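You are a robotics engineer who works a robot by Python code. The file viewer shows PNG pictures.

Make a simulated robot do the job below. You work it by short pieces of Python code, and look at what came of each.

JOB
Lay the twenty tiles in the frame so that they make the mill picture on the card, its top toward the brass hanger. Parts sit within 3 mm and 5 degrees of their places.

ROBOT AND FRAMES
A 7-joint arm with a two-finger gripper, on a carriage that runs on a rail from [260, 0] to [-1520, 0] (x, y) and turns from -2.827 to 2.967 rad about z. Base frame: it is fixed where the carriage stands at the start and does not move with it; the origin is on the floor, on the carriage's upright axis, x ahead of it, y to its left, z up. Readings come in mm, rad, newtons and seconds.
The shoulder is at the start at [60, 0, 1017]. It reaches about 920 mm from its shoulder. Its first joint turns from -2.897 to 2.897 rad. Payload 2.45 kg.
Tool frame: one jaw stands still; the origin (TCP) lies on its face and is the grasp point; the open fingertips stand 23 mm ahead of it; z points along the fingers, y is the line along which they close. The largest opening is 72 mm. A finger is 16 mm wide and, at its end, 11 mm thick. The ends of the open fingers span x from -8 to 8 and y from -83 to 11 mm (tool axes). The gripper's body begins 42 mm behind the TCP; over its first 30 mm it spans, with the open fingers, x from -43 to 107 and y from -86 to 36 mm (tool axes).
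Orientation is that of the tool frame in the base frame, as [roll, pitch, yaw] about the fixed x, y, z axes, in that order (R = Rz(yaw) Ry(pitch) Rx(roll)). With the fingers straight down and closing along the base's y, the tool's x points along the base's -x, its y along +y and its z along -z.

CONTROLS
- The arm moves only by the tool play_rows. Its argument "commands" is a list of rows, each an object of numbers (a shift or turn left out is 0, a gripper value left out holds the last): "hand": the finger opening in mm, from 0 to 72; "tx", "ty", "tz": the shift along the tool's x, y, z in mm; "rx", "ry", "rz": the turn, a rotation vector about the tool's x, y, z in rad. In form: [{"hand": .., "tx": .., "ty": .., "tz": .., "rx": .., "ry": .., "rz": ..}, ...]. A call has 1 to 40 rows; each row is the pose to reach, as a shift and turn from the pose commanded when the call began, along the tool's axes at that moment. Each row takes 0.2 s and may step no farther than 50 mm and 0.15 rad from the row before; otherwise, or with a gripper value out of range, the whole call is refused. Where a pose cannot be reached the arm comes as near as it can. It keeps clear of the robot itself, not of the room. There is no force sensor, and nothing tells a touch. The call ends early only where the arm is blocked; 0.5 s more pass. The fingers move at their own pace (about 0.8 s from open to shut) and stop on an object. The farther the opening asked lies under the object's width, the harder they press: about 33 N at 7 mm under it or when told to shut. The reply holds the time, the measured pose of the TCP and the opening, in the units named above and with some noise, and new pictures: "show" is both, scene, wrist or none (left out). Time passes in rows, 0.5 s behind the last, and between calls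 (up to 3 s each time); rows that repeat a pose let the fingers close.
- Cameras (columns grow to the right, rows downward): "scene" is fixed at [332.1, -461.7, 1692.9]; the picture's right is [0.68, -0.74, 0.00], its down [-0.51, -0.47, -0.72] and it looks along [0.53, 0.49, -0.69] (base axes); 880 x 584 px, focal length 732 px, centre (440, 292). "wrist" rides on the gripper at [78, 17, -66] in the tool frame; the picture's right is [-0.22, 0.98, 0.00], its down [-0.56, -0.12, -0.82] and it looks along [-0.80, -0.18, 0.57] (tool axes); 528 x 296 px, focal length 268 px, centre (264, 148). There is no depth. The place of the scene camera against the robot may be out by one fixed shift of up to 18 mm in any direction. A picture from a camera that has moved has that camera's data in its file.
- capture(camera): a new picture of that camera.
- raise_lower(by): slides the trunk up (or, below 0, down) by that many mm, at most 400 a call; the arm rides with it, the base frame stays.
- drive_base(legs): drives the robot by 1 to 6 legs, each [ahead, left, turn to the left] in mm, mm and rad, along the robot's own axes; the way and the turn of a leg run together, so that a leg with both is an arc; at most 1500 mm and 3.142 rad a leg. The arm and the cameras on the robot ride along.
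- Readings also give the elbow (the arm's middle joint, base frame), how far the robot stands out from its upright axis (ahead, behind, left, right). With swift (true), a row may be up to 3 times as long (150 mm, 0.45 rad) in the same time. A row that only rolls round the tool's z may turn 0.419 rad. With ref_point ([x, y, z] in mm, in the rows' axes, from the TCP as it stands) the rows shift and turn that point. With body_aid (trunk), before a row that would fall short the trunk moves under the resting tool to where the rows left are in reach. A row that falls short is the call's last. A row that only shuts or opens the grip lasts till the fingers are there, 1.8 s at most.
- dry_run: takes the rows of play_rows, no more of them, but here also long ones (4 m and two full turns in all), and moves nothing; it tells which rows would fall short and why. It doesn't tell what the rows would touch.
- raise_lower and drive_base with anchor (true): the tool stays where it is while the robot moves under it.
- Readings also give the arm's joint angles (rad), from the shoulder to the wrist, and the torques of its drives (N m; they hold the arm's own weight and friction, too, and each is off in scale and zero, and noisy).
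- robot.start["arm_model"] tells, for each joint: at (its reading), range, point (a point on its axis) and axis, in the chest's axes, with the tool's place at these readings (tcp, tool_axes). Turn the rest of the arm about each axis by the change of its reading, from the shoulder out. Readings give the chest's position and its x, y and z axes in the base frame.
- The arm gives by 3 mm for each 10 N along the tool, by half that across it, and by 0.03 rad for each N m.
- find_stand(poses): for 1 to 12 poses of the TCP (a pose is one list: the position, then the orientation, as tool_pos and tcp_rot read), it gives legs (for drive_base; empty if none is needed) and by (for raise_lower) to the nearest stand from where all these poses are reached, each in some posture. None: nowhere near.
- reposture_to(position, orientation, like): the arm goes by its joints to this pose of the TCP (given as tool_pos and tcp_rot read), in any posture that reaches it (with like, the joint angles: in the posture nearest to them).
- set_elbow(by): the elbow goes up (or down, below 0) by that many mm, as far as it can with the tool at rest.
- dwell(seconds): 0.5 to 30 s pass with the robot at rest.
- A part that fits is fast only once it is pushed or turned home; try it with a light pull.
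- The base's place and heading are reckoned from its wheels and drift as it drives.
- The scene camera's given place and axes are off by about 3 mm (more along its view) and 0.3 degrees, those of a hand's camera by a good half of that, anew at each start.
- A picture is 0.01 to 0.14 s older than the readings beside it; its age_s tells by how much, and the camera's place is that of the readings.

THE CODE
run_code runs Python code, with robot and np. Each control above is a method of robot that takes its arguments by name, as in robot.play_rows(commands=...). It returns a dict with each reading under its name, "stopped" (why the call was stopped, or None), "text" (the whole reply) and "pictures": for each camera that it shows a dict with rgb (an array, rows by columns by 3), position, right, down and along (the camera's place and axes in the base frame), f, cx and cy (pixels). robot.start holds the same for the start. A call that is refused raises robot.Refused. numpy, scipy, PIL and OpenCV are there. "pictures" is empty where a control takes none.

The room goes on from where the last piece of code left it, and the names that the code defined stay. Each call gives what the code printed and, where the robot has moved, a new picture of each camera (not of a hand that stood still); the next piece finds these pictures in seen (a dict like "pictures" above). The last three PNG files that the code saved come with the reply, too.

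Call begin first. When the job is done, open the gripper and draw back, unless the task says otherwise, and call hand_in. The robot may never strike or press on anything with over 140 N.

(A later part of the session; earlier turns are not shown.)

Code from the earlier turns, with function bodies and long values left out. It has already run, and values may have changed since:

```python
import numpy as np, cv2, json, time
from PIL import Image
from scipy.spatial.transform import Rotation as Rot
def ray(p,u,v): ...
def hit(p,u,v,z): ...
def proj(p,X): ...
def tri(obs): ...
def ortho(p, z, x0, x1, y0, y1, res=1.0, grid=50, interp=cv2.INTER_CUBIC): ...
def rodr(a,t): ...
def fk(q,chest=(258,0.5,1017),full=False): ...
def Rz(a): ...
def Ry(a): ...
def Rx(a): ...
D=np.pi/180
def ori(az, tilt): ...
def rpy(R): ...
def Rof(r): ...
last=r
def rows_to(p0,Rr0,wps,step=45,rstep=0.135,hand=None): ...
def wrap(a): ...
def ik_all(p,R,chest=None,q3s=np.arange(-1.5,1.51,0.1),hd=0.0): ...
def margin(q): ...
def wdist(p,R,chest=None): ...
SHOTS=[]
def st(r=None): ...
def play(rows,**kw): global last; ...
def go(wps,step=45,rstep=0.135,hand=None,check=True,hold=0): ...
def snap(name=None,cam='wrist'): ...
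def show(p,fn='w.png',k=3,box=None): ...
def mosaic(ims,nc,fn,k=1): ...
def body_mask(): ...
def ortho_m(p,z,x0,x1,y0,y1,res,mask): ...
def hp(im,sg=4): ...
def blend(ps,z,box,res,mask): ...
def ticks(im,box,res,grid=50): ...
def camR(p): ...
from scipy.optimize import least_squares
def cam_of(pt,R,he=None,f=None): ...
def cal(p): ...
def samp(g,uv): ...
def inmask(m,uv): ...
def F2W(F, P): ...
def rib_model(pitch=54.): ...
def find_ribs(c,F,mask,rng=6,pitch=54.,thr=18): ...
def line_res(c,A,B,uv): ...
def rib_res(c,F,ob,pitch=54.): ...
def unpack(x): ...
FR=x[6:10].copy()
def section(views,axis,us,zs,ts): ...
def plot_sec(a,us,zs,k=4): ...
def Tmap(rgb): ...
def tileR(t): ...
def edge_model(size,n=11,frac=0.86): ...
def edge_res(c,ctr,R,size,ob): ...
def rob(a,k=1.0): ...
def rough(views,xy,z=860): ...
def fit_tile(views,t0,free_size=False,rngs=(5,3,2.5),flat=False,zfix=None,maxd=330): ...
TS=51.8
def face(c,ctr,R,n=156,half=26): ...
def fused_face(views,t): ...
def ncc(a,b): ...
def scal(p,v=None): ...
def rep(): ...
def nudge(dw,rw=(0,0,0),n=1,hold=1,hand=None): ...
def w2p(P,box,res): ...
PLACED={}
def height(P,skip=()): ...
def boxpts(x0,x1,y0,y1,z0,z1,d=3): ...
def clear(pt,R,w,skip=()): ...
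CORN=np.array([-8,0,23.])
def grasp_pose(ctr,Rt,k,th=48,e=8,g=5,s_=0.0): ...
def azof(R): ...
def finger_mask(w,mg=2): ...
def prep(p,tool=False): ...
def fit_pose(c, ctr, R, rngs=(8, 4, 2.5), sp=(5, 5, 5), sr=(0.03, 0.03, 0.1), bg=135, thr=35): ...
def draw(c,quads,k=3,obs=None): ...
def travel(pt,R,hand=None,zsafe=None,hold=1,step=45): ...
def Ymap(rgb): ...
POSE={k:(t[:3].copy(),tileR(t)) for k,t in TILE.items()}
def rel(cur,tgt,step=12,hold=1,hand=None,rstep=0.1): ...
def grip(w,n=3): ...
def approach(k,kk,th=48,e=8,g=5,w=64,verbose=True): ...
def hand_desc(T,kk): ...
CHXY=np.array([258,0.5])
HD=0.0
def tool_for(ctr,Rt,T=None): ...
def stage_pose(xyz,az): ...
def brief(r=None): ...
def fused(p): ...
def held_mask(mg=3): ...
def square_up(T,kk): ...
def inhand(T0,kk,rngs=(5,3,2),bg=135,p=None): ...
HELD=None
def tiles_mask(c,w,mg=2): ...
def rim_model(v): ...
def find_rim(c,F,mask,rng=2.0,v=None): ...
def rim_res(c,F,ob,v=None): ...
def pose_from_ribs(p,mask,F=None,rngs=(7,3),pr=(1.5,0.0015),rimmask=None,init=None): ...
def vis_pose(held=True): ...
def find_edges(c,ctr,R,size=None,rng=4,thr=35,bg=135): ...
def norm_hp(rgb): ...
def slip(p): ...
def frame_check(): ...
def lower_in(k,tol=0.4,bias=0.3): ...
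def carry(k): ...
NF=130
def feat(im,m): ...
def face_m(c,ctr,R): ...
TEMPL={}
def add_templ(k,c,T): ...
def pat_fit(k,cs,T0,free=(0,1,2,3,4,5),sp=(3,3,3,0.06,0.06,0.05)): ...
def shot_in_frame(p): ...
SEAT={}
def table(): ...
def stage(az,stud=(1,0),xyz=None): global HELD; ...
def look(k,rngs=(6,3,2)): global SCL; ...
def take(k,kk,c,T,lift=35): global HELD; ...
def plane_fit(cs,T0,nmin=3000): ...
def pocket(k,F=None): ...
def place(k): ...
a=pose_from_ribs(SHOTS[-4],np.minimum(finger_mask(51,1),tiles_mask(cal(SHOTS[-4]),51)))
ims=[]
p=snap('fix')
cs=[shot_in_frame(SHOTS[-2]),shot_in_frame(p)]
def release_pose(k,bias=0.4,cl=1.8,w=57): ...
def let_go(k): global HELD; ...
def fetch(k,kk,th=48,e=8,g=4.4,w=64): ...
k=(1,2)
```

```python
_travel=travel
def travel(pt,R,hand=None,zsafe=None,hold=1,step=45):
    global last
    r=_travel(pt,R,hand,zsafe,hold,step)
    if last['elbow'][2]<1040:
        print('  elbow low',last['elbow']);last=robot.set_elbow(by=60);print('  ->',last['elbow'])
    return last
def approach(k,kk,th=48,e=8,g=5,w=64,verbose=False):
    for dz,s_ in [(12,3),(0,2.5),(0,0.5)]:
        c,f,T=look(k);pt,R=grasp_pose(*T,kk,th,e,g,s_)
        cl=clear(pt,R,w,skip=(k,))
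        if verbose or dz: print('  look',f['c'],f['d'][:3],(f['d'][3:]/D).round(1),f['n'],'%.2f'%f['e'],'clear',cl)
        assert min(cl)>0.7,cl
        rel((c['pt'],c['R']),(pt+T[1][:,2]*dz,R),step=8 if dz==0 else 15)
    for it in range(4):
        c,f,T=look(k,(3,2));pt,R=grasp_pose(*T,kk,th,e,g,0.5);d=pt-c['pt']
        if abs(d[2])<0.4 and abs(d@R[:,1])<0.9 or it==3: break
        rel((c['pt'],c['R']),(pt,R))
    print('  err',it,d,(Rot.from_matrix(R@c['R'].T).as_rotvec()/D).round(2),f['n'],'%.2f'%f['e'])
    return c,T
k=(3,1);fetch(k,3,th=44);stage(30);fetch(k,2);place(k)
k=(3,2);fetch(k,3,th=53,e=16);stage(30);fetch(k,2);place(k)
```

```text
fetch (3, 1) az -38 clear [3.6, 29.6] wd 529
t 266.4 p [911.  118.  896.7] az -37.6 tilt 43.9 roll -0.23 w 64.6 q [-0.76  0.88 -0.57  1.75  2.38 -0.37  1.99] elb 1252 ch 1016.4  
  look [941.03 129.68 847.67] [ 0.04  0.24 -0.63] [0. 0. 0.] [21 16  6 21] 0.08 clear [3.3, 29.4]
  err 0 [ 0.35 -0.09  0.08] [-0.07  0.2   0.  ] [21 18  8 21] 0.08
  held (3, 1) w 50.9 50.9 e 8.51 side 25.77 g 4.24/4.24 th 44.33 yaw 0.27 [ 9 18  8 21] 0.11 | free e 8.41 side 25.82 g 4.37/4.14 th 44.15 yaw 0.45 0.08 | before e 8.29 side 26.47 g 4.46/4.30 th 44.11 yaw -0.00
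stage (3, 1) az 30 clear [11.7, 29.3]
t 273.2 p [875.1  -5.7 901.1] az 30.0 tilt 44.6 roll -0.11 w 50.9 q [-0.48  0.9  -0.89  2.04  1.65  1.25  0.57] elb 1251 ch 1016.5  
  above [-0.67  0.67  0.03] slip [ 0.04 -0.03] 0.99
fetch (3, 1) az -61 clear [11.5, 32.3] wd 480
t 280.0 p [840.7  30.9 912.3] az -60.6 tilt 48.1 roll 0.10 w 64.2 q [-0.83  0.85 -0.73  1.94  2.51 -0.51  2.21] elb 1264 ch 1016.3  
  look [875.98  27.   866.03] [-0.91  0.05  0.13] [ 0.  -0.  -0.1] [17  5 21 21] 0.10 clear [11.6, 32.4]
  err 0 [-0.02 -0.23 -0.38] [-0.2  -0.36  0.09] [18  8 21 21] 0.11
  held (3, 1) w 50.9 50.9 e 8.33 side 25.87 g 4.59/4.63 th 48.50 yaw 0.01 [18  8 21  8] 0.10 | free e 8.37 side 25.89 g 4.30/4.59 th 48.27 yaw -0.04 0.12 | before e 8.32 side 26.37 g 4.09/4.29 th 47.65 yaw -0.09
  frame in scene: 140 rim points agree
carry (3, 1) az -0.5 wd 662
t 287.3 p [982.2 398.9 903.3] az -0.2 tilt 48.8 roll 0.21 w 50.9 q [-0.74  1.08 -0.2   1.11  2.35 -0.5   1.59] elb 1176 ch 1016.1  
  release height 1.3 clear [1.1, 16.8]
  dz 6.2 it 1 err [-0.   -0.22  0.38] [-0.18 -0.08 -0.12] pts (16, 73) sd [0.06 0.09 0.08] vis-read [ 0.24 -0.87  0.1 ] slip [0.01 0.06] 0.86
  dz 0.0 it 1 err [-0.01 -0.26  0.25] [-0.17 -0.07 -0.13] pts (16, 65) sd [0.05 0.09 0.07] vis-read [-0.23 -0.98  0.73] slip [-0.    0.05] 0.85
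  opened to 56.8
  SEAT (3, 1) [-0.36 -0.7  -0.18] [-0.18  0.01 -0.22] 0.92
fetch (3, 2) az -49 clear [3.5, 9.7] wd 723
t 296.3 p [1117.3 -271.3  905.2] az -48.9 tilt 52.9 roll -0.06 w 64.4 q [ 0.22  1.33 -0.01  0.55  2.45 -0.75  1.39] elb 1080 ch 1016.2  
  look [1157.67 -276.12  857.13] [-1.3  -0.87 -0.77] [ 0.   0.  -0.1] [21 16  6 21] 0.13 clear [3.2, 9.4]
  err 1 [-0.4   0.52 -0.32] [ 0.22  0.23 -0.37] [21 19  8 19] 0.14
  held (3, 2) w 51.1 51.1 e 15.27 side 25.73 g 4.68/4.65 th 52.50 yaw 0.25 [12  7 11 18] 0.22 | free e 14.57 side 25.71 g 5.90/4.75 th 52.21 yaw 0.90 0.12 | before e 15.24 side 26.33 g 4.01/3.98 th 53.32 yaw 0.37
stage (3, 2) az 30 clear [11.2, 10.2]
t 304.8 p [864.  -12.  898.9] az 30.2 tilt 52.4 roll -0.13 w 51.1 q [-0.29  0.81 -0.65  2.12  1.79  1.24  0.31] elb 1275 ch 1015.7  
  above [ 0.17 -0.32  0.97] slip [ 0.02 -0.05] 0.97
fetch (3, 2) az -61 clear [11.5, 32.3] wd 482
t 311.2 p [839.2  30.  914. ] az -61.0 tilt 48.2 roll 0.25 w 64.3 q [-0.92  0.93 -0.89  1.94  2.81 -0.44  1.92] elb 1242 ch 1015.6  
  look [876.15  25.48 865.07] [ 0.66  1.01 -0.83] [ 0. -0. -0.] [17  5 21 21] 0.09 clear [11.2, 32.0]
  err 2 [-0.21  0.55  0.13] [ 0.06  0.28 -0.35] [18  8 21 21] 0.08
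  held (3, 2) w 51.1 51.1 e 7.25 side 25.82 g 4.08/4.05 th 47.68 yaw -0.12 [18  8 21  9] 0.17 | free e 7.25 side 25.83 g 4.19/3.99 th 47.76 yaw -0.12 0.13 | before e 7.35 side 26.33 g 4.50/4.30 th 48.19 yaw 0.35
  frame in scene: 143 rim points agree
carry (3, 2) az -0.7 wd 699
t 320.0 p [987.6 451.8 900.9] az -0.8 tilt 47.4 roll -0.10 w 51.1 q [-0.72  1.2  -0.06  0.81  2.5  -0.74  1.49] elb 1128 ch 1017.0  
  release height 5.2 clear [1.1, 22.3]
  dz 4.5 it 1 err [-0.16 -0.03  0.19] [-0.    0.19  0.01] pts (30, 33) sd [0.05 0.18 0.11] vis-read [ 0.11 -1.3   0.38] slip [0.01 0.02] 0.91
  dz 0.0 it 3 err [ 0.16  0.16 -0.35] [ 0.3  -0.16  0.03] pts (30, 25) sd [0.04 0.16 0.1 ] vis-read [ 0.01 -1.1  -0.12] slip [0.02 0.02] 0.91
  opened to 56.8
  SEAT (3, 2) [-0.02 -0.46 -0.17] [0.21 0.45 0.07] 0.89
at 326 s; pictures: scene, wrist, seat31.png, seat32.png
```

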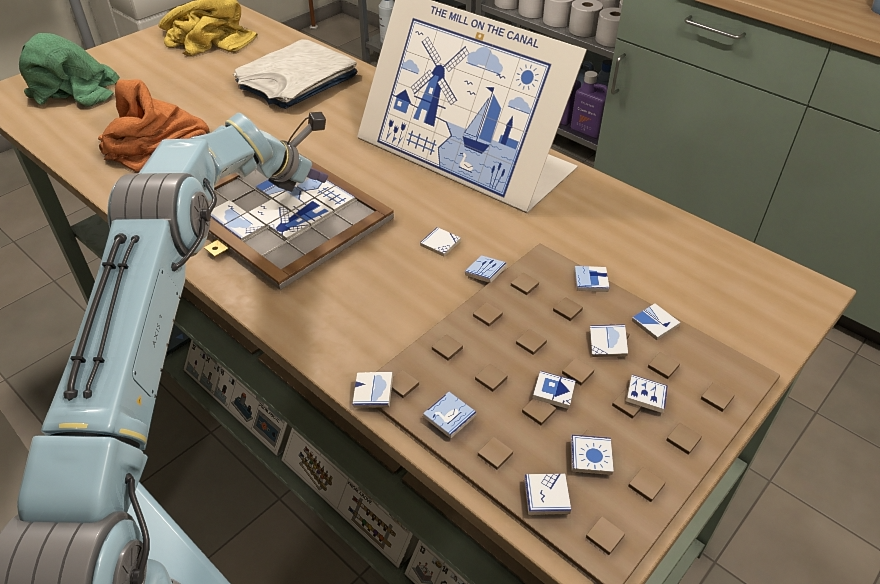

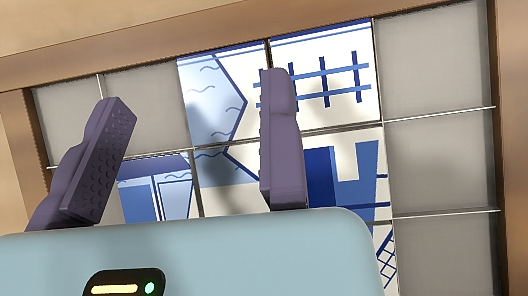

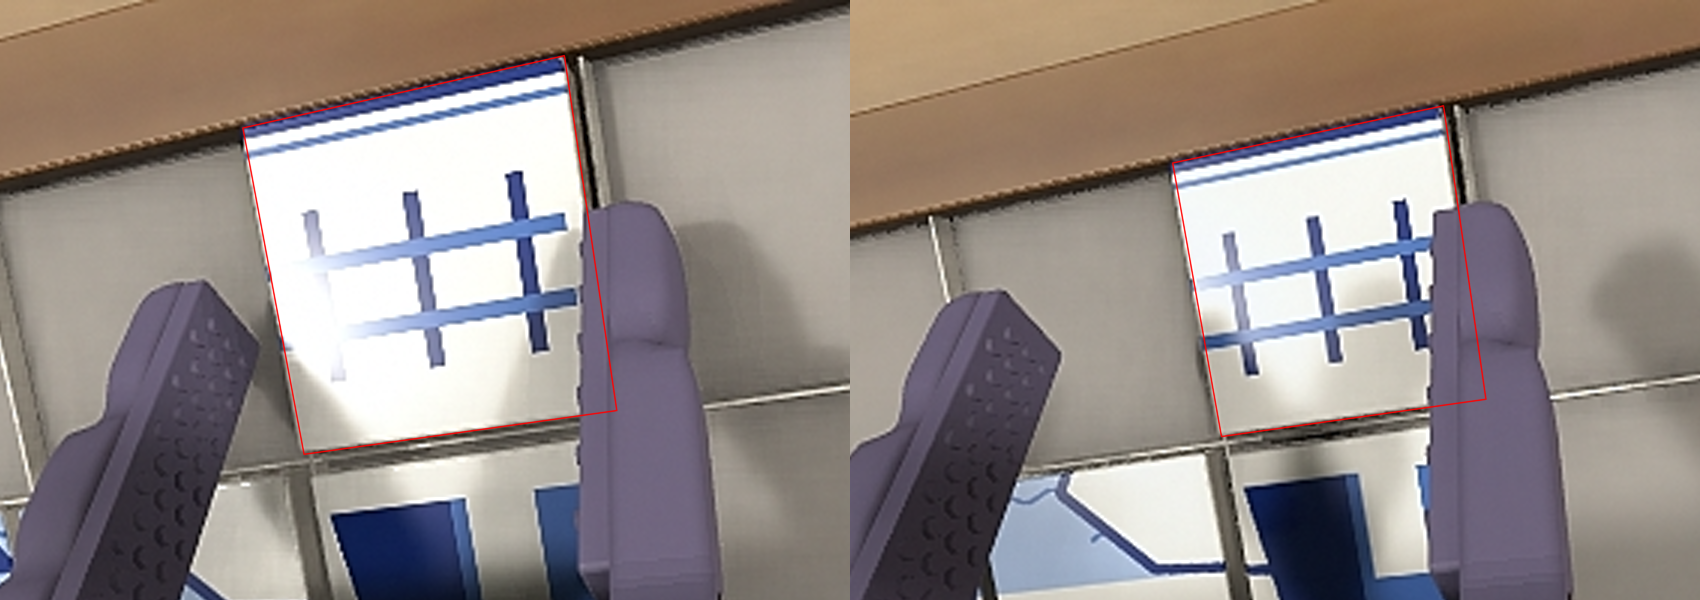

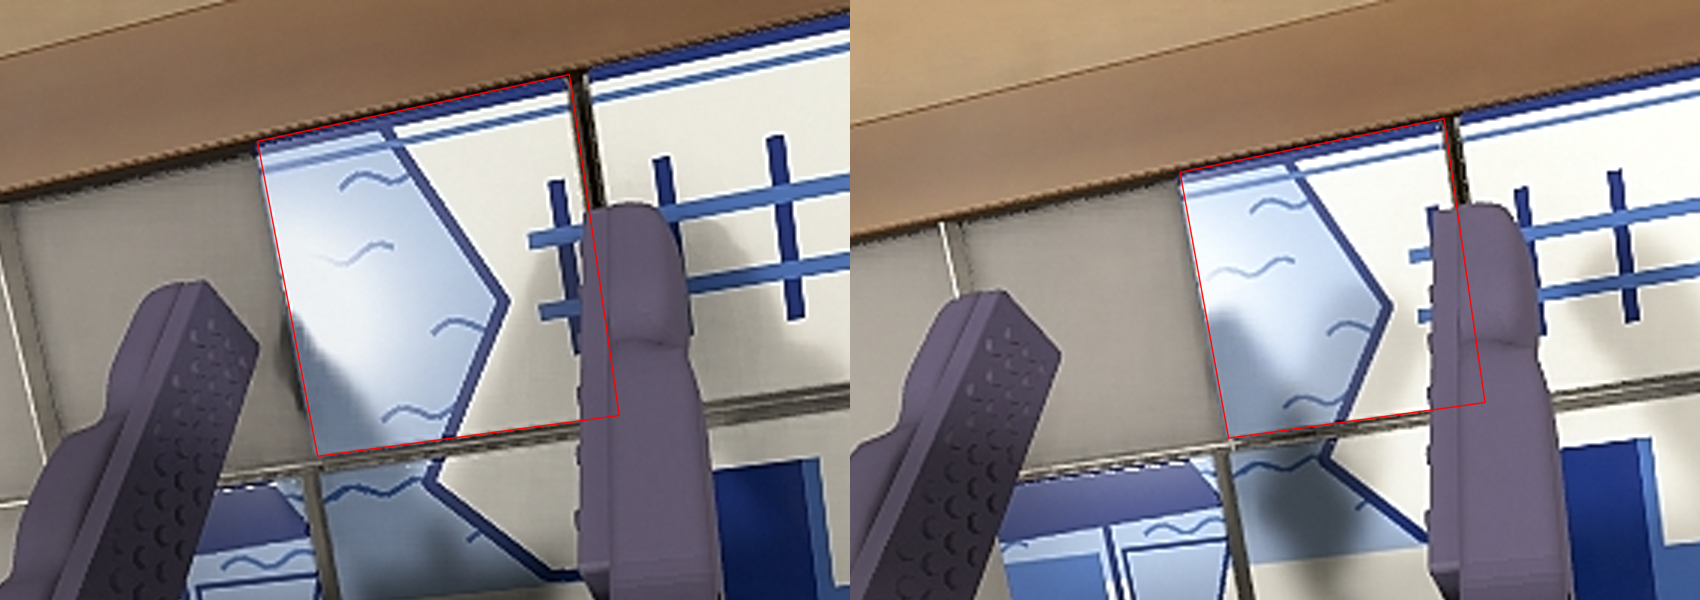

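```python
FR[1]+=0.9
for k in PLACED: POSE[k]=pocket(k)
def place(k):
    assert HELD['k']==k and HELD['kk']==2
    frame_check();carry(k);p,a,d,w=lower_in(k,bias=0.65)
    assert np.abs(d).max()<0.7 and d[2]<0.55,'not converged'
    g=let_go(k)
    assert np.abs(g['d'][:2]).max()<1.3 and abs(g['d'][2])<1.3 and np.abs(g['d'][3:5]).max()<3.3*D,'check seat'
k=(0,1);fetch(k,3,th=44);stage(30);fetch(k,2);place(k)
k=(3,0);c2,f=fetch(k,2,g=4.6)
Image.fromarray(draw(c2,[(*HELD['T'],TS,(255,0,0))],3,f['ob'])).save('w.png')
```

```text
fetch (0, 1) az 8 clear [3.6, 29.6] wd 623
t 328.3 p [1045.9  177.7  896.6] az 8.1 tilt 44.1 roll 0.02 w 63.3 q [-0.23  0.97  0.05  1.33  2.17 -0.15  1.11] elb 1213 ch 1017.1  
  look [1058.87  209.5   847.65] [ 0.09  0.27 -0.65] [ 0.   0.  -0.1] [19 17  6 20] 0.23 clear [3.3, 29.4]
  err 0 [-0.28 -0.11 -0.11] [0.05 0.08 0.02] [17 18  7 20] 0.22
  held (0, 1) w 50.7 50.7 e 7.81 side 25.68 g 4.46/4.38 th 44.97 yaw -0.09 [ 9 17  8 20] 0.18 | free e 7.77 side 25.69 g 4.94/4.22 th 45.00 yaw -0.05 0.14 | before e 7.68 side 26.36 g 4.28/4.33 th 44.08 yaw -0.02
stage (0, 1) az 30 clear [11.4, 28.3]
t 334.7 p [874.5  -6.1 902.1] az 30.2 tilt 44.7 roll -0.19 w 50.7 q [ 0.1   0.68 -0.07  2.04  1.82  0.64  0.44] elb 1314 ch 1016.5  
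  above [-0.04 -0.56  1.02] slip [ 0.03 -0.  ] 0.96
fetch (0, 1) az -60 clear [11.5, 32.3] wd 479
t 341.4 p [840.2  29.3 914.2] az -60.3 tilt 48.0 roll 0.18 w 64.1 q [-0.93  0.93 -0.9   1.94  2.83 -0.41  1.88] elb 1242 ch 1016.5  
  look [875.75  26.06 865.66] [ 0.68 -0.12 -0.24] [ 0.   0.  -0.2] [16  3 17 19] 0.27 clear [11.4, 32.2]
  err 1 [0.62 0.22 0.28] [ 0.08 -0.07 -0.17] [15  6 19 20] 0.28
  held (0, 1) w 51.1 51.1 e 8.28 side 25.91 g 4.44/4.41 th 47.50 yaw 0.08 [11  6 17  7] 0.38 | free e 8.19 side 25.97 g 4.53/4.17 th 47.17 yaw 0.25 0.28 | before e 8.10 side 27.05 g 4.67/4.76 th 48.04 yaw 0.17
  frame in scene: 152 rim points agree
carry (0, 1) az -0.5 wd 542
t 349.6 p [819.9 398.3 904. ] az -0.4 tilt 47.3 roll -0.06 w 51.1 q [-1.22  0.91 -0.6   1.7   2.1  -0.23  2.05] elb 1242 ch 1016.0  
  release height 6.2 clear [1.8, 45.6]
  dz 4.5 it 1 err [-0.3  -0.07 -0.88] [-0.01 -0.04  0.02] pts (6, 42) sd [0.08 0.13 0.19] vis-read [-0.33  0.19  0.19] slip [0.03 0.02] 0.86
  dz 0.0 it 6 err [0.09 0.01 0.14] [ 0.05 -0.07  0.04] pts (5, 41) sd [0.08 0.13 0.19] vis-read [-0.5   0.82  1.07] slip [0.03 0.01] 0.85
  opened to 56.8
  SEAT (0, 1) [-0.58 -0.22 -0.47] [ 0.34  1.25 -0.59] 0.82
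fetch (3, 0) az 23 clear [5.1, 33.4] wd 669
t 361.8 p [1003.8 -274.2  912.8] az 22.9 tilt 36.3 roll -4.73 w 64.1 q [ 0.16  1.21 -0.89  1.01  1.13  1.46  1.19] elb 1136 ch 1016.0  
  look [ 999.22 -241.03  862.82] [-0.7   0.1  -0.19] [0.5 0.9 0.2] [16  5 17 21] 0.12 clear [4.5, 32.5]
  err 0 [-0.02  0.22  0.37] [-0.11 -0.07 -0.12] [18  6 21 21] 0.08
  held (3, 0) w 50.8 50.8 e 7.99 side 25.91 g 5.27/5.27 th 48.68 yaw 0.07 [18  7 21  8] 0.07 | free e 7.96 side 25.91 g 5.40/5.33 th 48.84 yaw 0.12 0.08 | before e 8.02 side 26.57 g 4.97/4.87 th 47.97 yaw 0.14
at 366 s; pictures: scene, wrist, seat01.png, w.png
```

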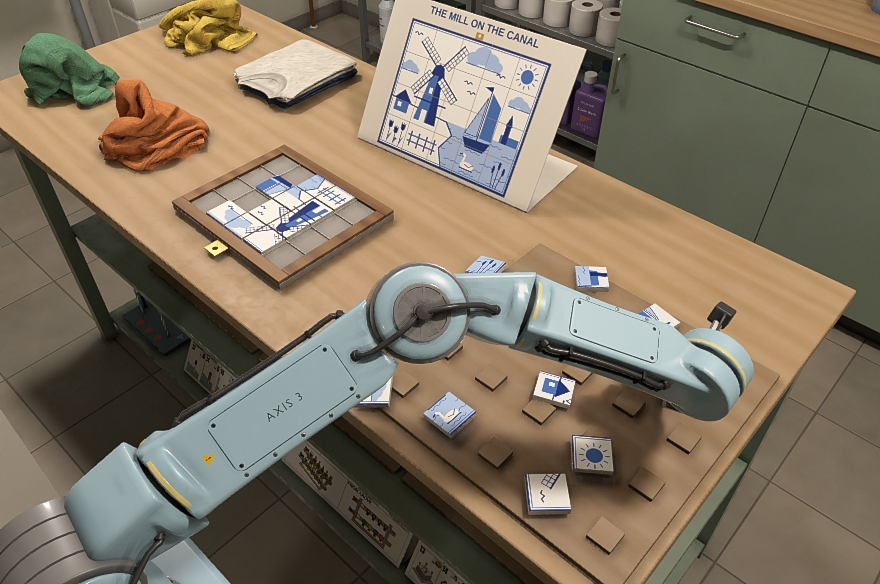

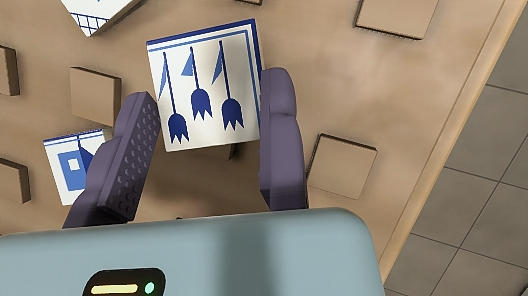

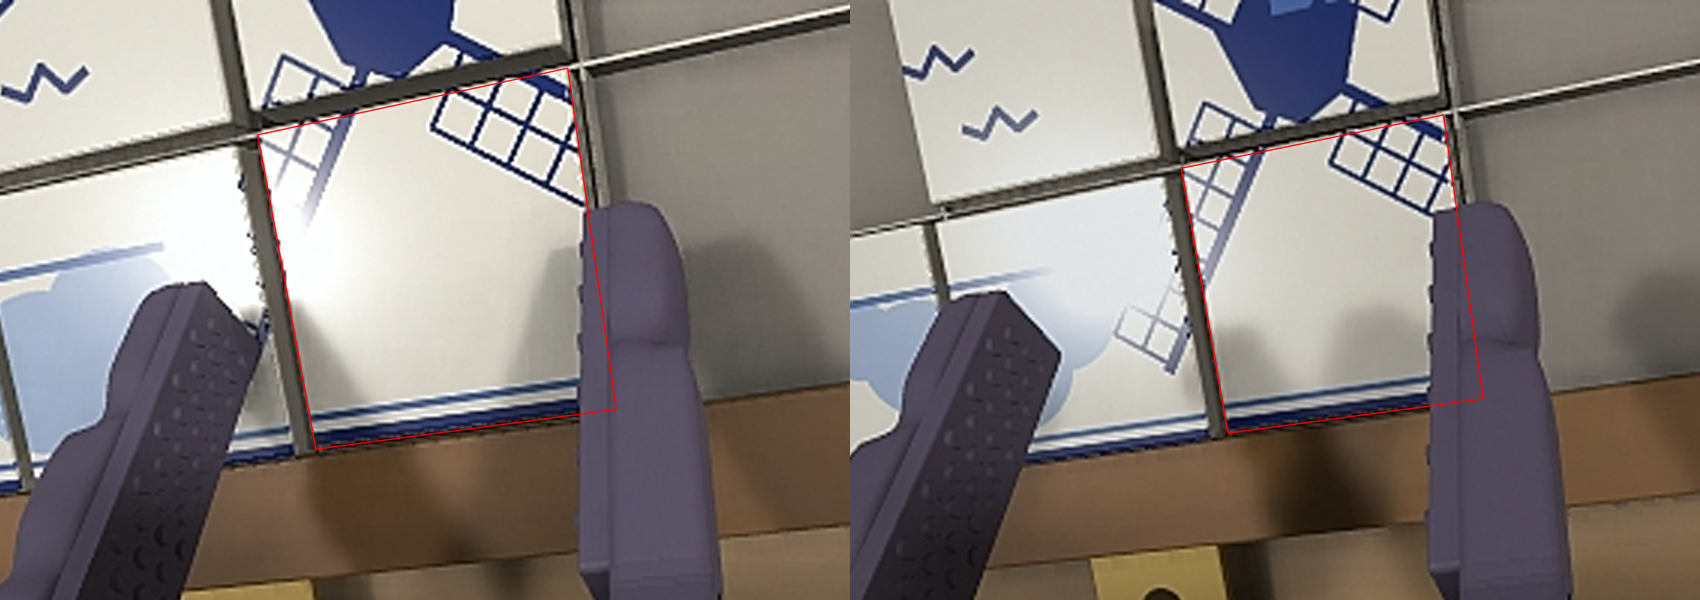

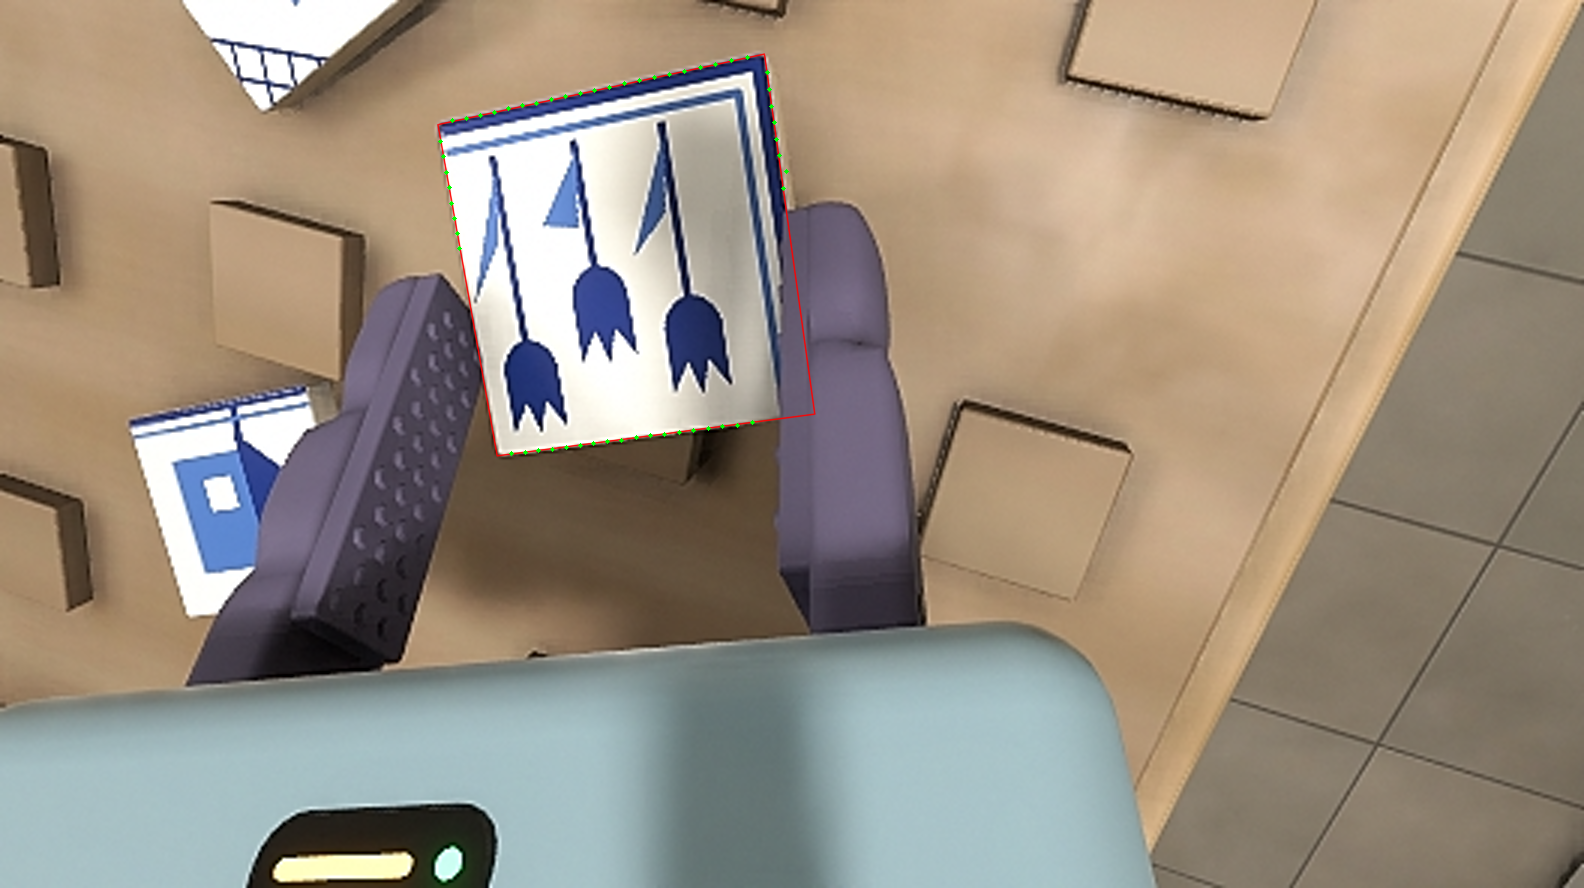

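```python
def place(k):
    assert HELD['k']==k and HELD['kk']==2
    frame_check();carry(k);p,a,d,w=lower_in(k,bias=0.4 if k[1]==0 else 0.6,tol=0.35)
    assert np.abs(d).max()<0.7 and d[2]<0.55,'not converged'
    g=let_go(k)
    assert np.abs(g['d'][:2]).max()<1.3 and abs(g['d'][2])<1.3 and np.abs(g['d'][3:5]).max()<3.3*D,'check seat'
place((3,0))
k=(2,0);fetch(k,1,g=4.6);stage(-60);fetch(k,2,g=4.2);place(k)
table()
```

```text
frame in scene: 227 rim points agree
carry (3, 0) az -0.5 wd 630
t 369.6 p [982.2 344.2 900.5] az -0.4 tilt 48.5 roll 0.06 w 50.8 q [-1.1   1.34 -1.2   1.28  1.24  0.53  2.82] elb 1094 ch 1015.5  
  release height 7.1 clear [1.8, 21.8]
  dz 4.5 it 3 err [ 0.27  0.26 -1.35] [ 0.05 -0.19 -0.01] pts (0, 27) sd [0.69 0.13 1.34] vis-read [0.04 0.31 0.01] slip [ 0.01 -0.02] 0.95
  dz 0.0 it 2 err [-0.33 -0.13  0.17] [-0.26  0.13 -0.03] pts (0, 23) sd [0.72 0.12 1.33] vis-read [-0.04  0.09 -0.03] slip [ 0.01 -0.03] 0.96
  opened to 56.6
  SEAT (3, 0) [ 0.28 -0.21  1.13] [ 1.15 -0.98  0.21] 0.88
fetch (2, 0) az 25 clear [6.8, 20.1] wd 545
t 379.4 p [ 918.1 -177.1  908.3] az 25.4 tilt 40.4 roll -3.47 w 63.9 q [-0.09  0.99 -0.88  1.67  1.32  1.37  0.79] elb 1215 ch 1015.0  
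  look [ 916.31 -140.68  861.92] [ 0.03  0.27 -0.86] [ 0.2 -0.1 -0.1] [ 6 21 21 18] 0.12 clear [6.3, 19.4]
  err 2 [0.52 0.46 0.18] [-0.74  0.27 -0.24] [ 8 20 21 18] 0.09
  held (2, 0) w 50.7 50.7 e 8.40 side 25.69 g 4.89/4.95 th 48.80 yaw 0.34 [ 8 21  8 18] 0.09 | free e 8.32 side 25.70 g 4.93/5.06 th 48.86 yaw 0.47 0.04 | before e 8.43 side 26.35 g 4.75/4.28 th 48.53 yaw 0.34
stage (2, 0) az -60 clear [10.9, 30.8]
t 388.0 p [844.7  31.2 898.5] az -59.7 tilt 48.8 roll 0.17 w 50.7 q [-0.77  0.85 -0.64  1.93  2.36 -0.55  2.37] elb 1262 ch 1014.6  
  above [0.74 0.05 0.57] slip [ 0.06 -0.  ] 0.97
fetch (2, 0) az 30 clear [11.7, 22.5] wd 446
t 394.7 p [874.2 -11.2 913. ] az 29.6 tilt 48.0 roll 0.21 w 64.3 q [-0.61  1.07 -1.17  2.06  1.63  1.6   0.54] elb 1196 ch 1014.7  
  look [877.39  26.5  865.13] [-0.78 -0.71 -0.77] [ 0.  0. -0.] [17  4 21 21] 0.12 clear [11.4, 22.2]
  err 1 [-0.1   0.05 -0.3 ] [0.19 0.19 0.01] [18  8 21 21] 0.11
  held (2, 0) w 50.8 50.8 e 8.03 side 25.90 g 3.82/3.79 th 47.41 yaw -0.01 [17  8 21  8] 0.07 | free e 8.00 side 25.91 g 3.87/3.69 th 47.25 yaw 0.05 0.07 | before e 7.91 side 26.59 g 3.88/4.12 th 48.08 yaw -0.01
  frame in scene: 126 rim points agree
carry (2, 0) az -0.6 wd 588
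t 402.1 p [928.6 344.6 902.7] az -0.3 tilt 47.4 roll -0.10 w 50.8 q [-1.26  1.38 -1.35  1.5   1.46  0.65  2.62] elb 1085 ch 1017.1  
  release height 5.6 clear [1.8, 23.4]
  dz 4.5 it 1 err [-0.52  0.47  0.47] [-0.04 -0.01 -0.16] pts (0, 13) sd [1.5  0.12 1.5 ] vis-read [ 0.    0.03 -0.  ] slip [0.07 0.08] 0.94
  dz 0.0 it 1 err [ 0.18 -0.15  0.39] [ 0.02 -0.04  0.37] pts (0, 13) sd [1.5  0.13 1.5 ] vis-read [ 0.    0.12 -0.  ] slip [0.08 0.09] 0.93
  opened to 56.9
  SEAT (2, 0) [-0.91 -0.38  0.47] [1.89 0.76 0.03] 0.88
(2, 4) [1150.  -46.  858.] kk0 az -50 wd 714 [3.4, 16.2] | kk1 az  40 wd 751 [3.4, 16.2]
(1, 3) [1136. -175.  858.] kk0 az-101 wd 820 [3.4, 24.2] | kk1 az -11 wd 684 [3.4, 6.6] | kk2 az  79 wd 882 [3.4, 16.2]
(3, 4) [1054.  102.  852.] kk0 az   7 wd 594 [0.1, 21.1] | kk1 az  97 wd 787 [7.6, 24.3] | kk3 az -83 wd 744 [4.7, 11.6]
(1, 0) [1045. -147.  864.] kk0 az -51 wd 584 [1.5, 8.2] | kk1 az  38 wd 655 [2.5, 8.3]
(0, 4) [ 860. -241.  866.] kk2 az -53 wd 447 [3.4, 16.3] | kk3 az  37 wd 565 [11.4, 16.3]
(3, 3) [782. -62. 866.] kk0 az  89 wd 537 [11.4, 24.2] | kk2 az -91 wd 447 [11.4, 19.1] | kk3 az  -1 wd 322 [11.4, 49.7]
(0, 0) [ 775. -233.  866.] kk2 az -46 wd 358 [11.4, 32.0] | kk3 az  44 wd 514 [11.4, 30.1]
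(1, 4) [743.  50. 861.] kk0 az -51 wd 317 [6.5, 29.4] | kk1 az  37 wd 301 [6.5, 26.6]
at 407 s; pictures: scene, wrist, seat30.png, seat20.png
```

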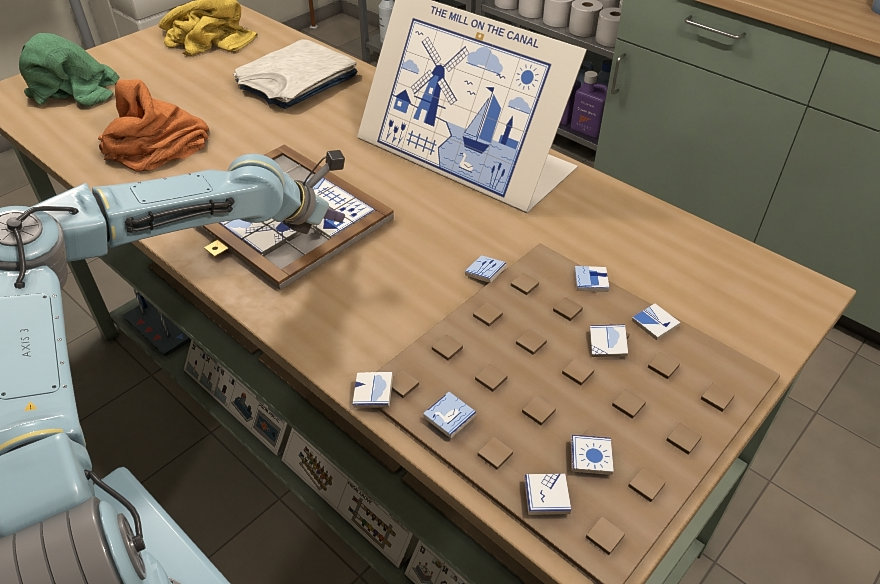

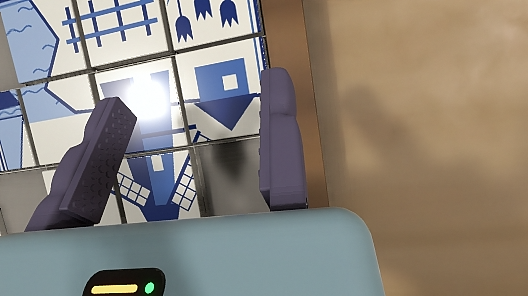

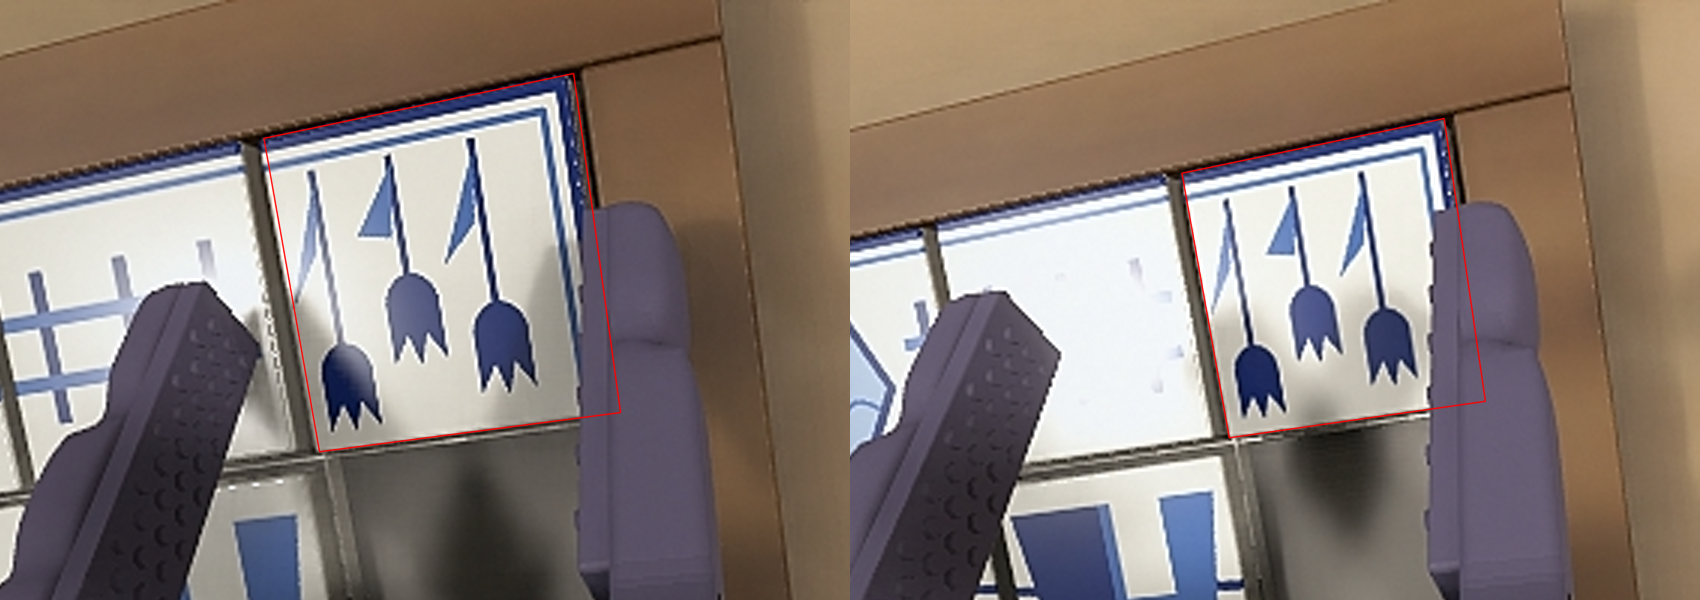

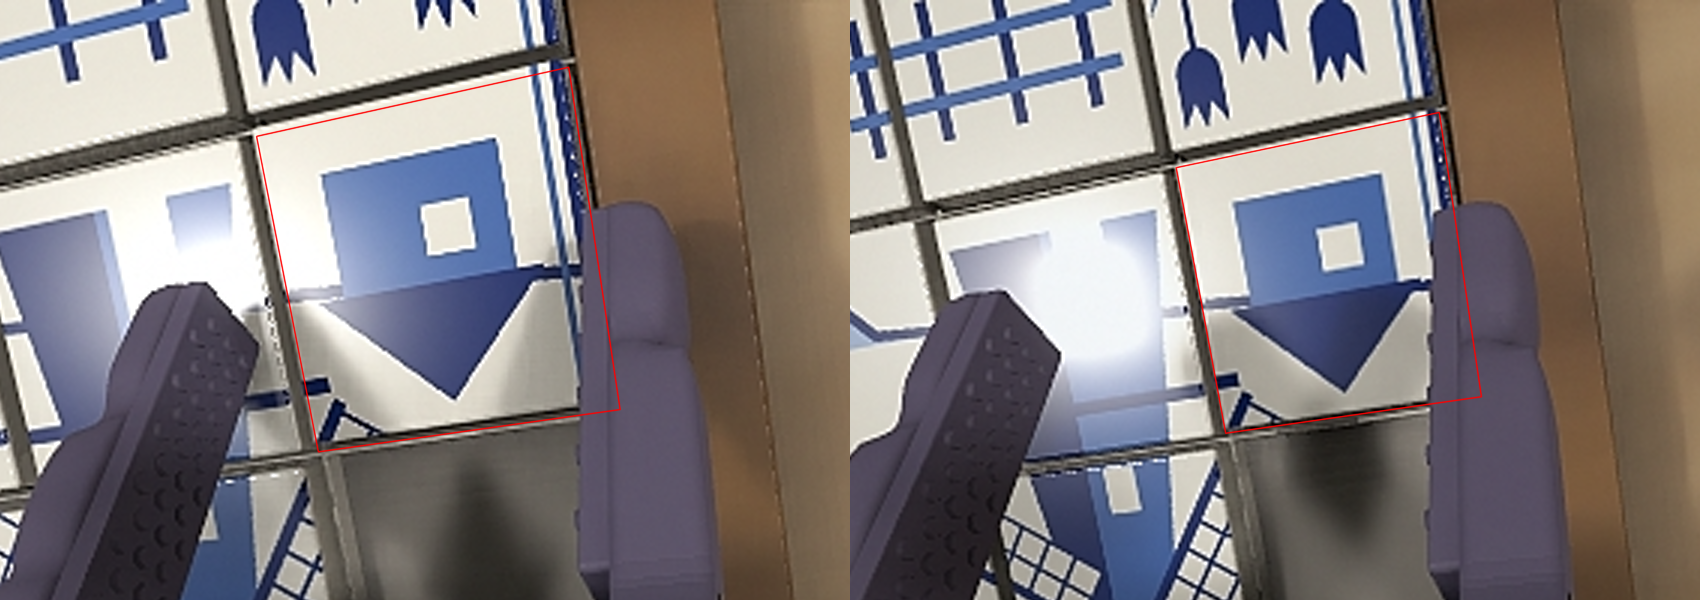

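```python
ZP=4.85
def ptop(k): 
    c,R=pocket(k);return c+[0,0,ZP-4.4],R
def survey(pts,th=45,hand=72):
    cs=[]
    for P in pts:
        try: go([(P,ori(0,th))],hold=1,hand=hand)
        except RuntimeError as e: print(P,e);continue
        p=snap('survey');a=pose_from_ribs(p,tiles_mask(cal(p),p['r']['width']));c=prep(p);c.update(cam_of(a[0],a[1]));c['sd']=a[5];cs.append(c);print(P,a[2][:3],a[3],a[5])
    return cs
nudge((0,0,50),n=2);last=robot.set_elbow(by=120);brief()
CSV=survey([(950,340,975),(880,340,975),(830,360,975),(830,460,975),(890,440,985),(960,440,985),(940,510,985),(870,530,975)])
for k in sorted(PLACED):
    o=plane_fit(CSV,ptop(k));g=pat_fit(k,CSV,ptop(k),free=(0,1,5));print(k,o and np.array(o),g['d'][:2],round(g['d'][5]/D,2),'%.2f'%g['ncc'])
mosaic([c['rgb'] for c in CSV],3,'m.png')
```

```text
t 409.3 p [927.4 341.6 959.5] az -0.9 tilt 47.4 roll -0.06 w 65.2 q [-1.18  1.08 -1.05  1.49  0.96  0.39  2.95] elb 1194 ch 1017.1  
(950, 340, 975) [-0.51 -0.58  0.33] (16, 65) [0.32 0.21 0.35]
(880, 340, 975) [-0.34 -0.42 -0.32] (26, 25) [0.18 0.28 0.38]
(830, 360, 975) [-1.18  0.48 -0.69] (23, 54) [0.19 0.21 0.31]
(830, 460, 975) [-0.79  0.68  0.27] (29, 94) [0.17 0.2  0.13]
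(890, 440, 985) [-0.5  -0.21 -0.09] (35, 84) [0.16 0.2  0.12]
(960, 440, 985) [-0.41 -0.02 -0.24] (28, 106) [0.18 0.21 0.1 ]
(940, 510, 985) would fall short: row 1, 2, 3 (row 1: joint 7 at its end (1 is at the shoulder); short by 17.0 mm and 0.0 rad; another posture of the arm reaches the last pose; with body_aid the robot looks for a place from which the rows are in reach)
(870, 530, 975) would fall short: row 3, 4 (row 3: joint 3, 7 at its end (1 is at the shoulder); short by 44.0 mm and 0.0 rad; another posture of the arm reaches the last pose; with body_aid the robot looks for a place from which the rows are in reach)
(0, 1) [ 0.01 -0.08 -0.1   0.95  4.  ] [-0.5   0.04] -0.54 0.85
(0, 2) [-0.02  0.38 -0.1   0.9   4.  ] [ 0.74 -0.74] 0.05 0.89
(0, 3) [-0.17  0.37 -0.43  0.92  2.  ] [0.72 0.09] -0.08 0.89
(1, 1) [0.   0.11 0.09 0.9  6.  ] [-0.29  0.25] -0.24 0.92
(1, 2) [ 0.09  0.35 -0.52  0.82  6.  ] [ 0.49 -0.18] -0.02 0.80
(2, 0) [-0.12  0.28  0.07  0.95  4.  ] [-0.53 -0.34] 0.07 0.92
(2, 1) [-0.12  0.08 -0.    0.9   4.  ] [0.56 0.5 ] 0.21 0.91
(2, 2) [-0.08  0.42  0.47  0.85  5.  ] [-0.21 -0.32] 0.03 0.74
(2, 3) [ 0.09  0.3  -0.76  0.82  4.  ] [ 0.02 -0.79] -0.2 0.82
(3, 0) [-0.42 -0.35  0.27  0.97  2.  ] [ 0.45 -0.23] 0.0 0.96
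(3, 1) [-0.19  0.    1.08  0.95  2.  ] [-0.32 -0.44] -0.02 0.93
(3, 2) [ 0.06  0.25 -0.36  0.91  2.  ] [ 0.06 -0.27] 0.15 0.90
at 415 s; pictures: scene, wrist, m.png
```

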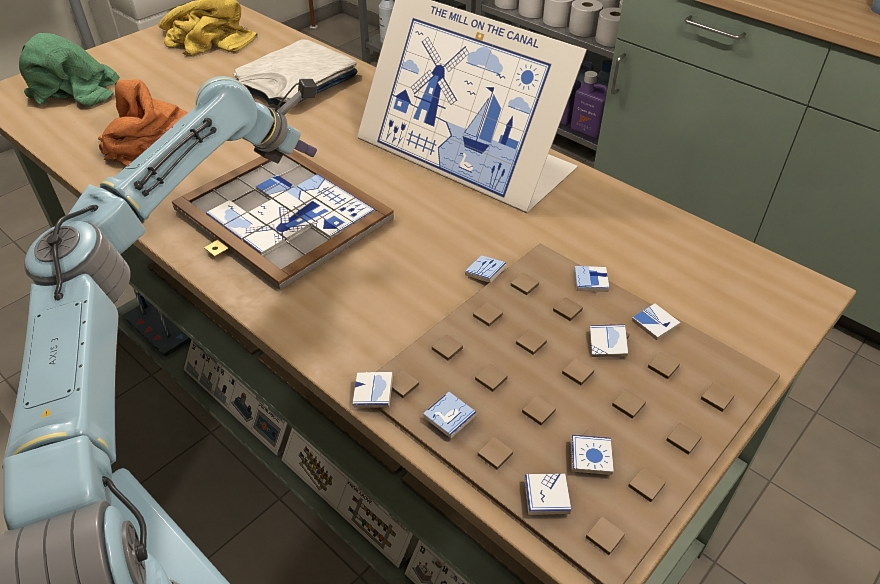

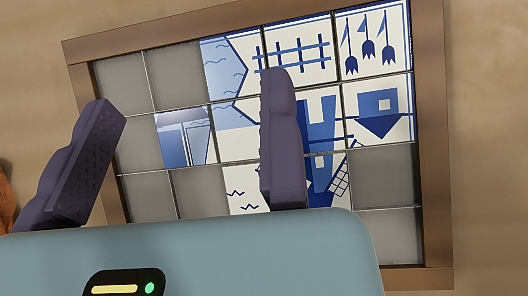

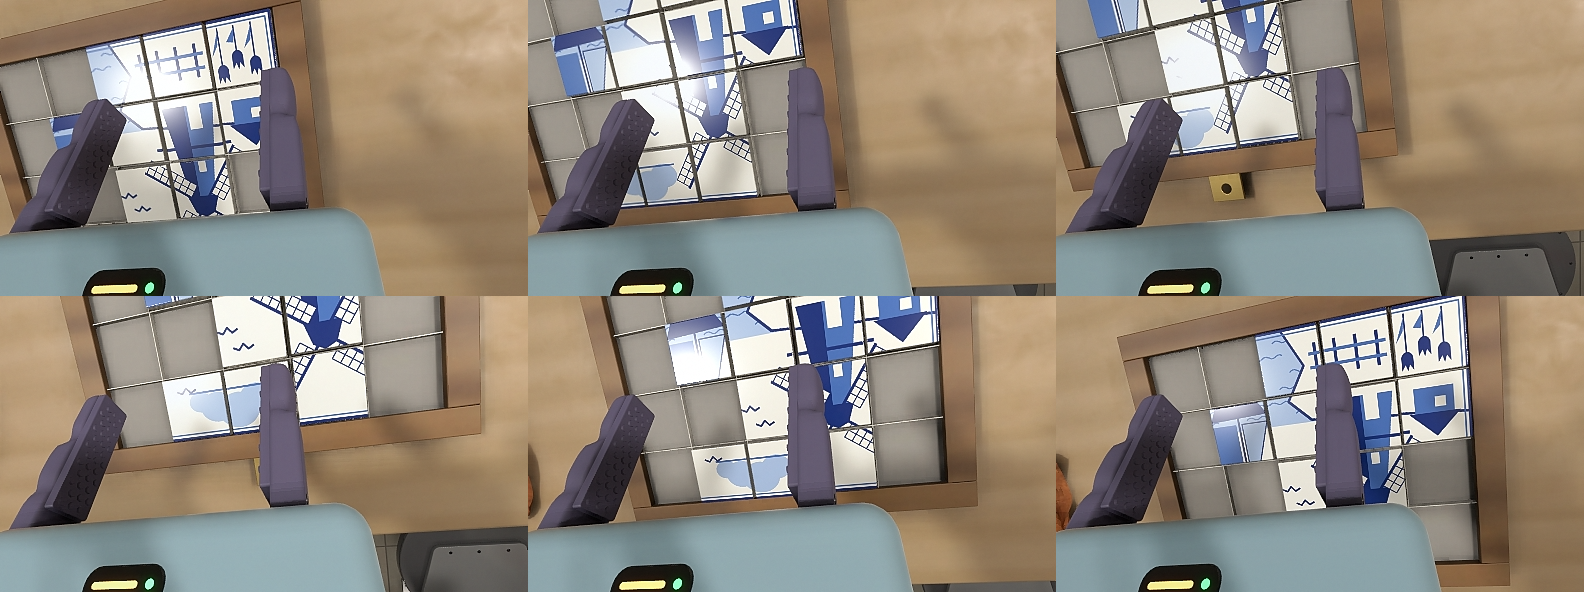

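```python
MAP={}
for k in PLACED:
    g=pat_fit(k,CSV,ptop(k),free=(0,1,5));MAP[k]=(g['T'][0]+[0.6,0,0],g['T'][1])
FR[0]+=0.6
for k in PLACED: POSE[k]=pocket(k)
def pose_full(p,m0,F=None):
    F=FR if F is None else F
    m=np.minimum(m0,tiles_mask(cal(p),p['r']['width']))
    a=pose_from_ribs(p,m);pt,R=fused(p);d=np.zeros(6) if a is None else a[2].copy()
    mk=lambda d:(pt+d[:3],Rot.from_rotvec(d[3:]).as_matrix()@R)
    cam=lambda d:dict(cam_of(*mk(d)),rgb=p['rgb'],m=m0)
    c=cam(d);ob=find_ribs(c,F,m,3,55.);om=find_rim(c,F,m,2);prs=[]
    for k,T in MAP.items():
        if np.linalg.norm(T[0][:2]-c['position'][:2])>190: continue
        ti,tm=TEMPL[k][-1];im,mm=face_m(c,*T);mm=mm&tm
        if mm.sum()>2500: prs.append((T,feat(ti,mm),mm))
    def res(d):
        c=cam(d);ph=[0.35*((feat(face(c,*T,NF,26)[0],mm)-ft)*mm)[::2,::2].ravel() for T,ft,mm in prs]
        return np.concatenate([rob(rib_res(c,F,ob,55.)/0.2,0.7) if len(ob) else [],0.5*rob(rim_res(c,F,om)/0.3,0.7) if len(om) else [],d[:3]/1.0,d[3:]/0.0015]+ph)
    stp=np.array([.12,.12,.2,.001,.001,.001]);jac=lambda v:np.stack([(res(v+stp*np.eye(6)[i])-res(v-stp*np.eye(6)[i]))/(2*stp[i]) for i in range(6)],1)
    so=least_squares(res,d,jac=jac,x_scale=stp,max_nfev=10);d=so.x
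    sd=np.sqrt(np.diag(np.linalg.inv(so.jac.T@so.jac)))[:3]
    c=cam(d);nc=[float((lambda g:(g*ft)[mm].sum()/np.sqrt((g*g)[mm].sum()*(ft*ft)[mm].sum()))(feat(face(c,*T,NF,26)[0],mm))) for T,ft,mm in prs]
    return (*mk(d),d,(len(ob),len(om),np.round(nc,1).tolist()),0 if a is None else a[4],sd)
def vis_pose():
    p=snap('vis');a=pose_full(p,held_mask() if HELD else finger_mask(last['width'],1))
    assert a[4]<0.3 and np.abs(a[2][:3]).max()<3 and (not a[3][2] or max(a[3][2])>0.5),a[2:]
    return p,a
def shot_in_frame(p):
    a=pose_full(p,finger_mask(p['r']['width'],1));c=prep(p);c.update(cam_of(a[0],a[1]));return c
t=time.time();vv=[p for p in SHOTS if p['name']=='survey'][1];print(pose_full(vv,finger_mask(72,1))[2:],time.time()-t)
_let_go=let_go
def let_go(k):
    g=_let_go(k);cs=[shot_in_frame(p) for p in SHOTS[-2:]];MAP[k]=pat_fit(k,cs,ptop(k),free=(0,1,5))['T'];return g
def repos(P,R,q3=0.4,sg=-1):
    global last
    qs=[q for q in ik_all(P,R,chest=np.r_[CHXY,last['chest position'][2]],q3s=[q3],hd=HD) if q[5]*sg>0];print('like',qs[0])
    last=robot.reposture_to(position=[float(v) for v in P],orientation=[float(v) for v in rpy(R)],like=[float(v) for v in qs[0]]);brief()
go([((900,300,1100),ori(0,45))]);brief()
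repos((900,280,1100),ori(0,45))
```

```text
(array([ 0.29, -0.31, -0.47,  0.  ,  0.  , -0.  ]), (26, 25, [0.9, 0.9, 0.9, 0.9, 0.6, 0.9, 0.9]), 0.10959238802722601, array([0.12, 0.09, 0.13])) 3.097017288208008
t 416.6 p [ 900.1  301.8 1101.4] az 0.3 tilt 44.6 roll -0.15 w 71.7 q [-1.29  1.25 -1.77  1.51  1.17  1.22  2.47] elb 1150 ch 1016.7  
like [-0.28  0.54  0.4   1.57  2.21 -0.76  1.56]
t 422.3 p [ 900.8  281.5 1098.9] az -0.3 tilt 45.1 roll 0.02 w 71.7 q [-0.3   0.54  0.38  1.57  2.21 -0.75  1.56] elb 1350 ch 1016.6
at 422 s; pictures: scene, wrist
```

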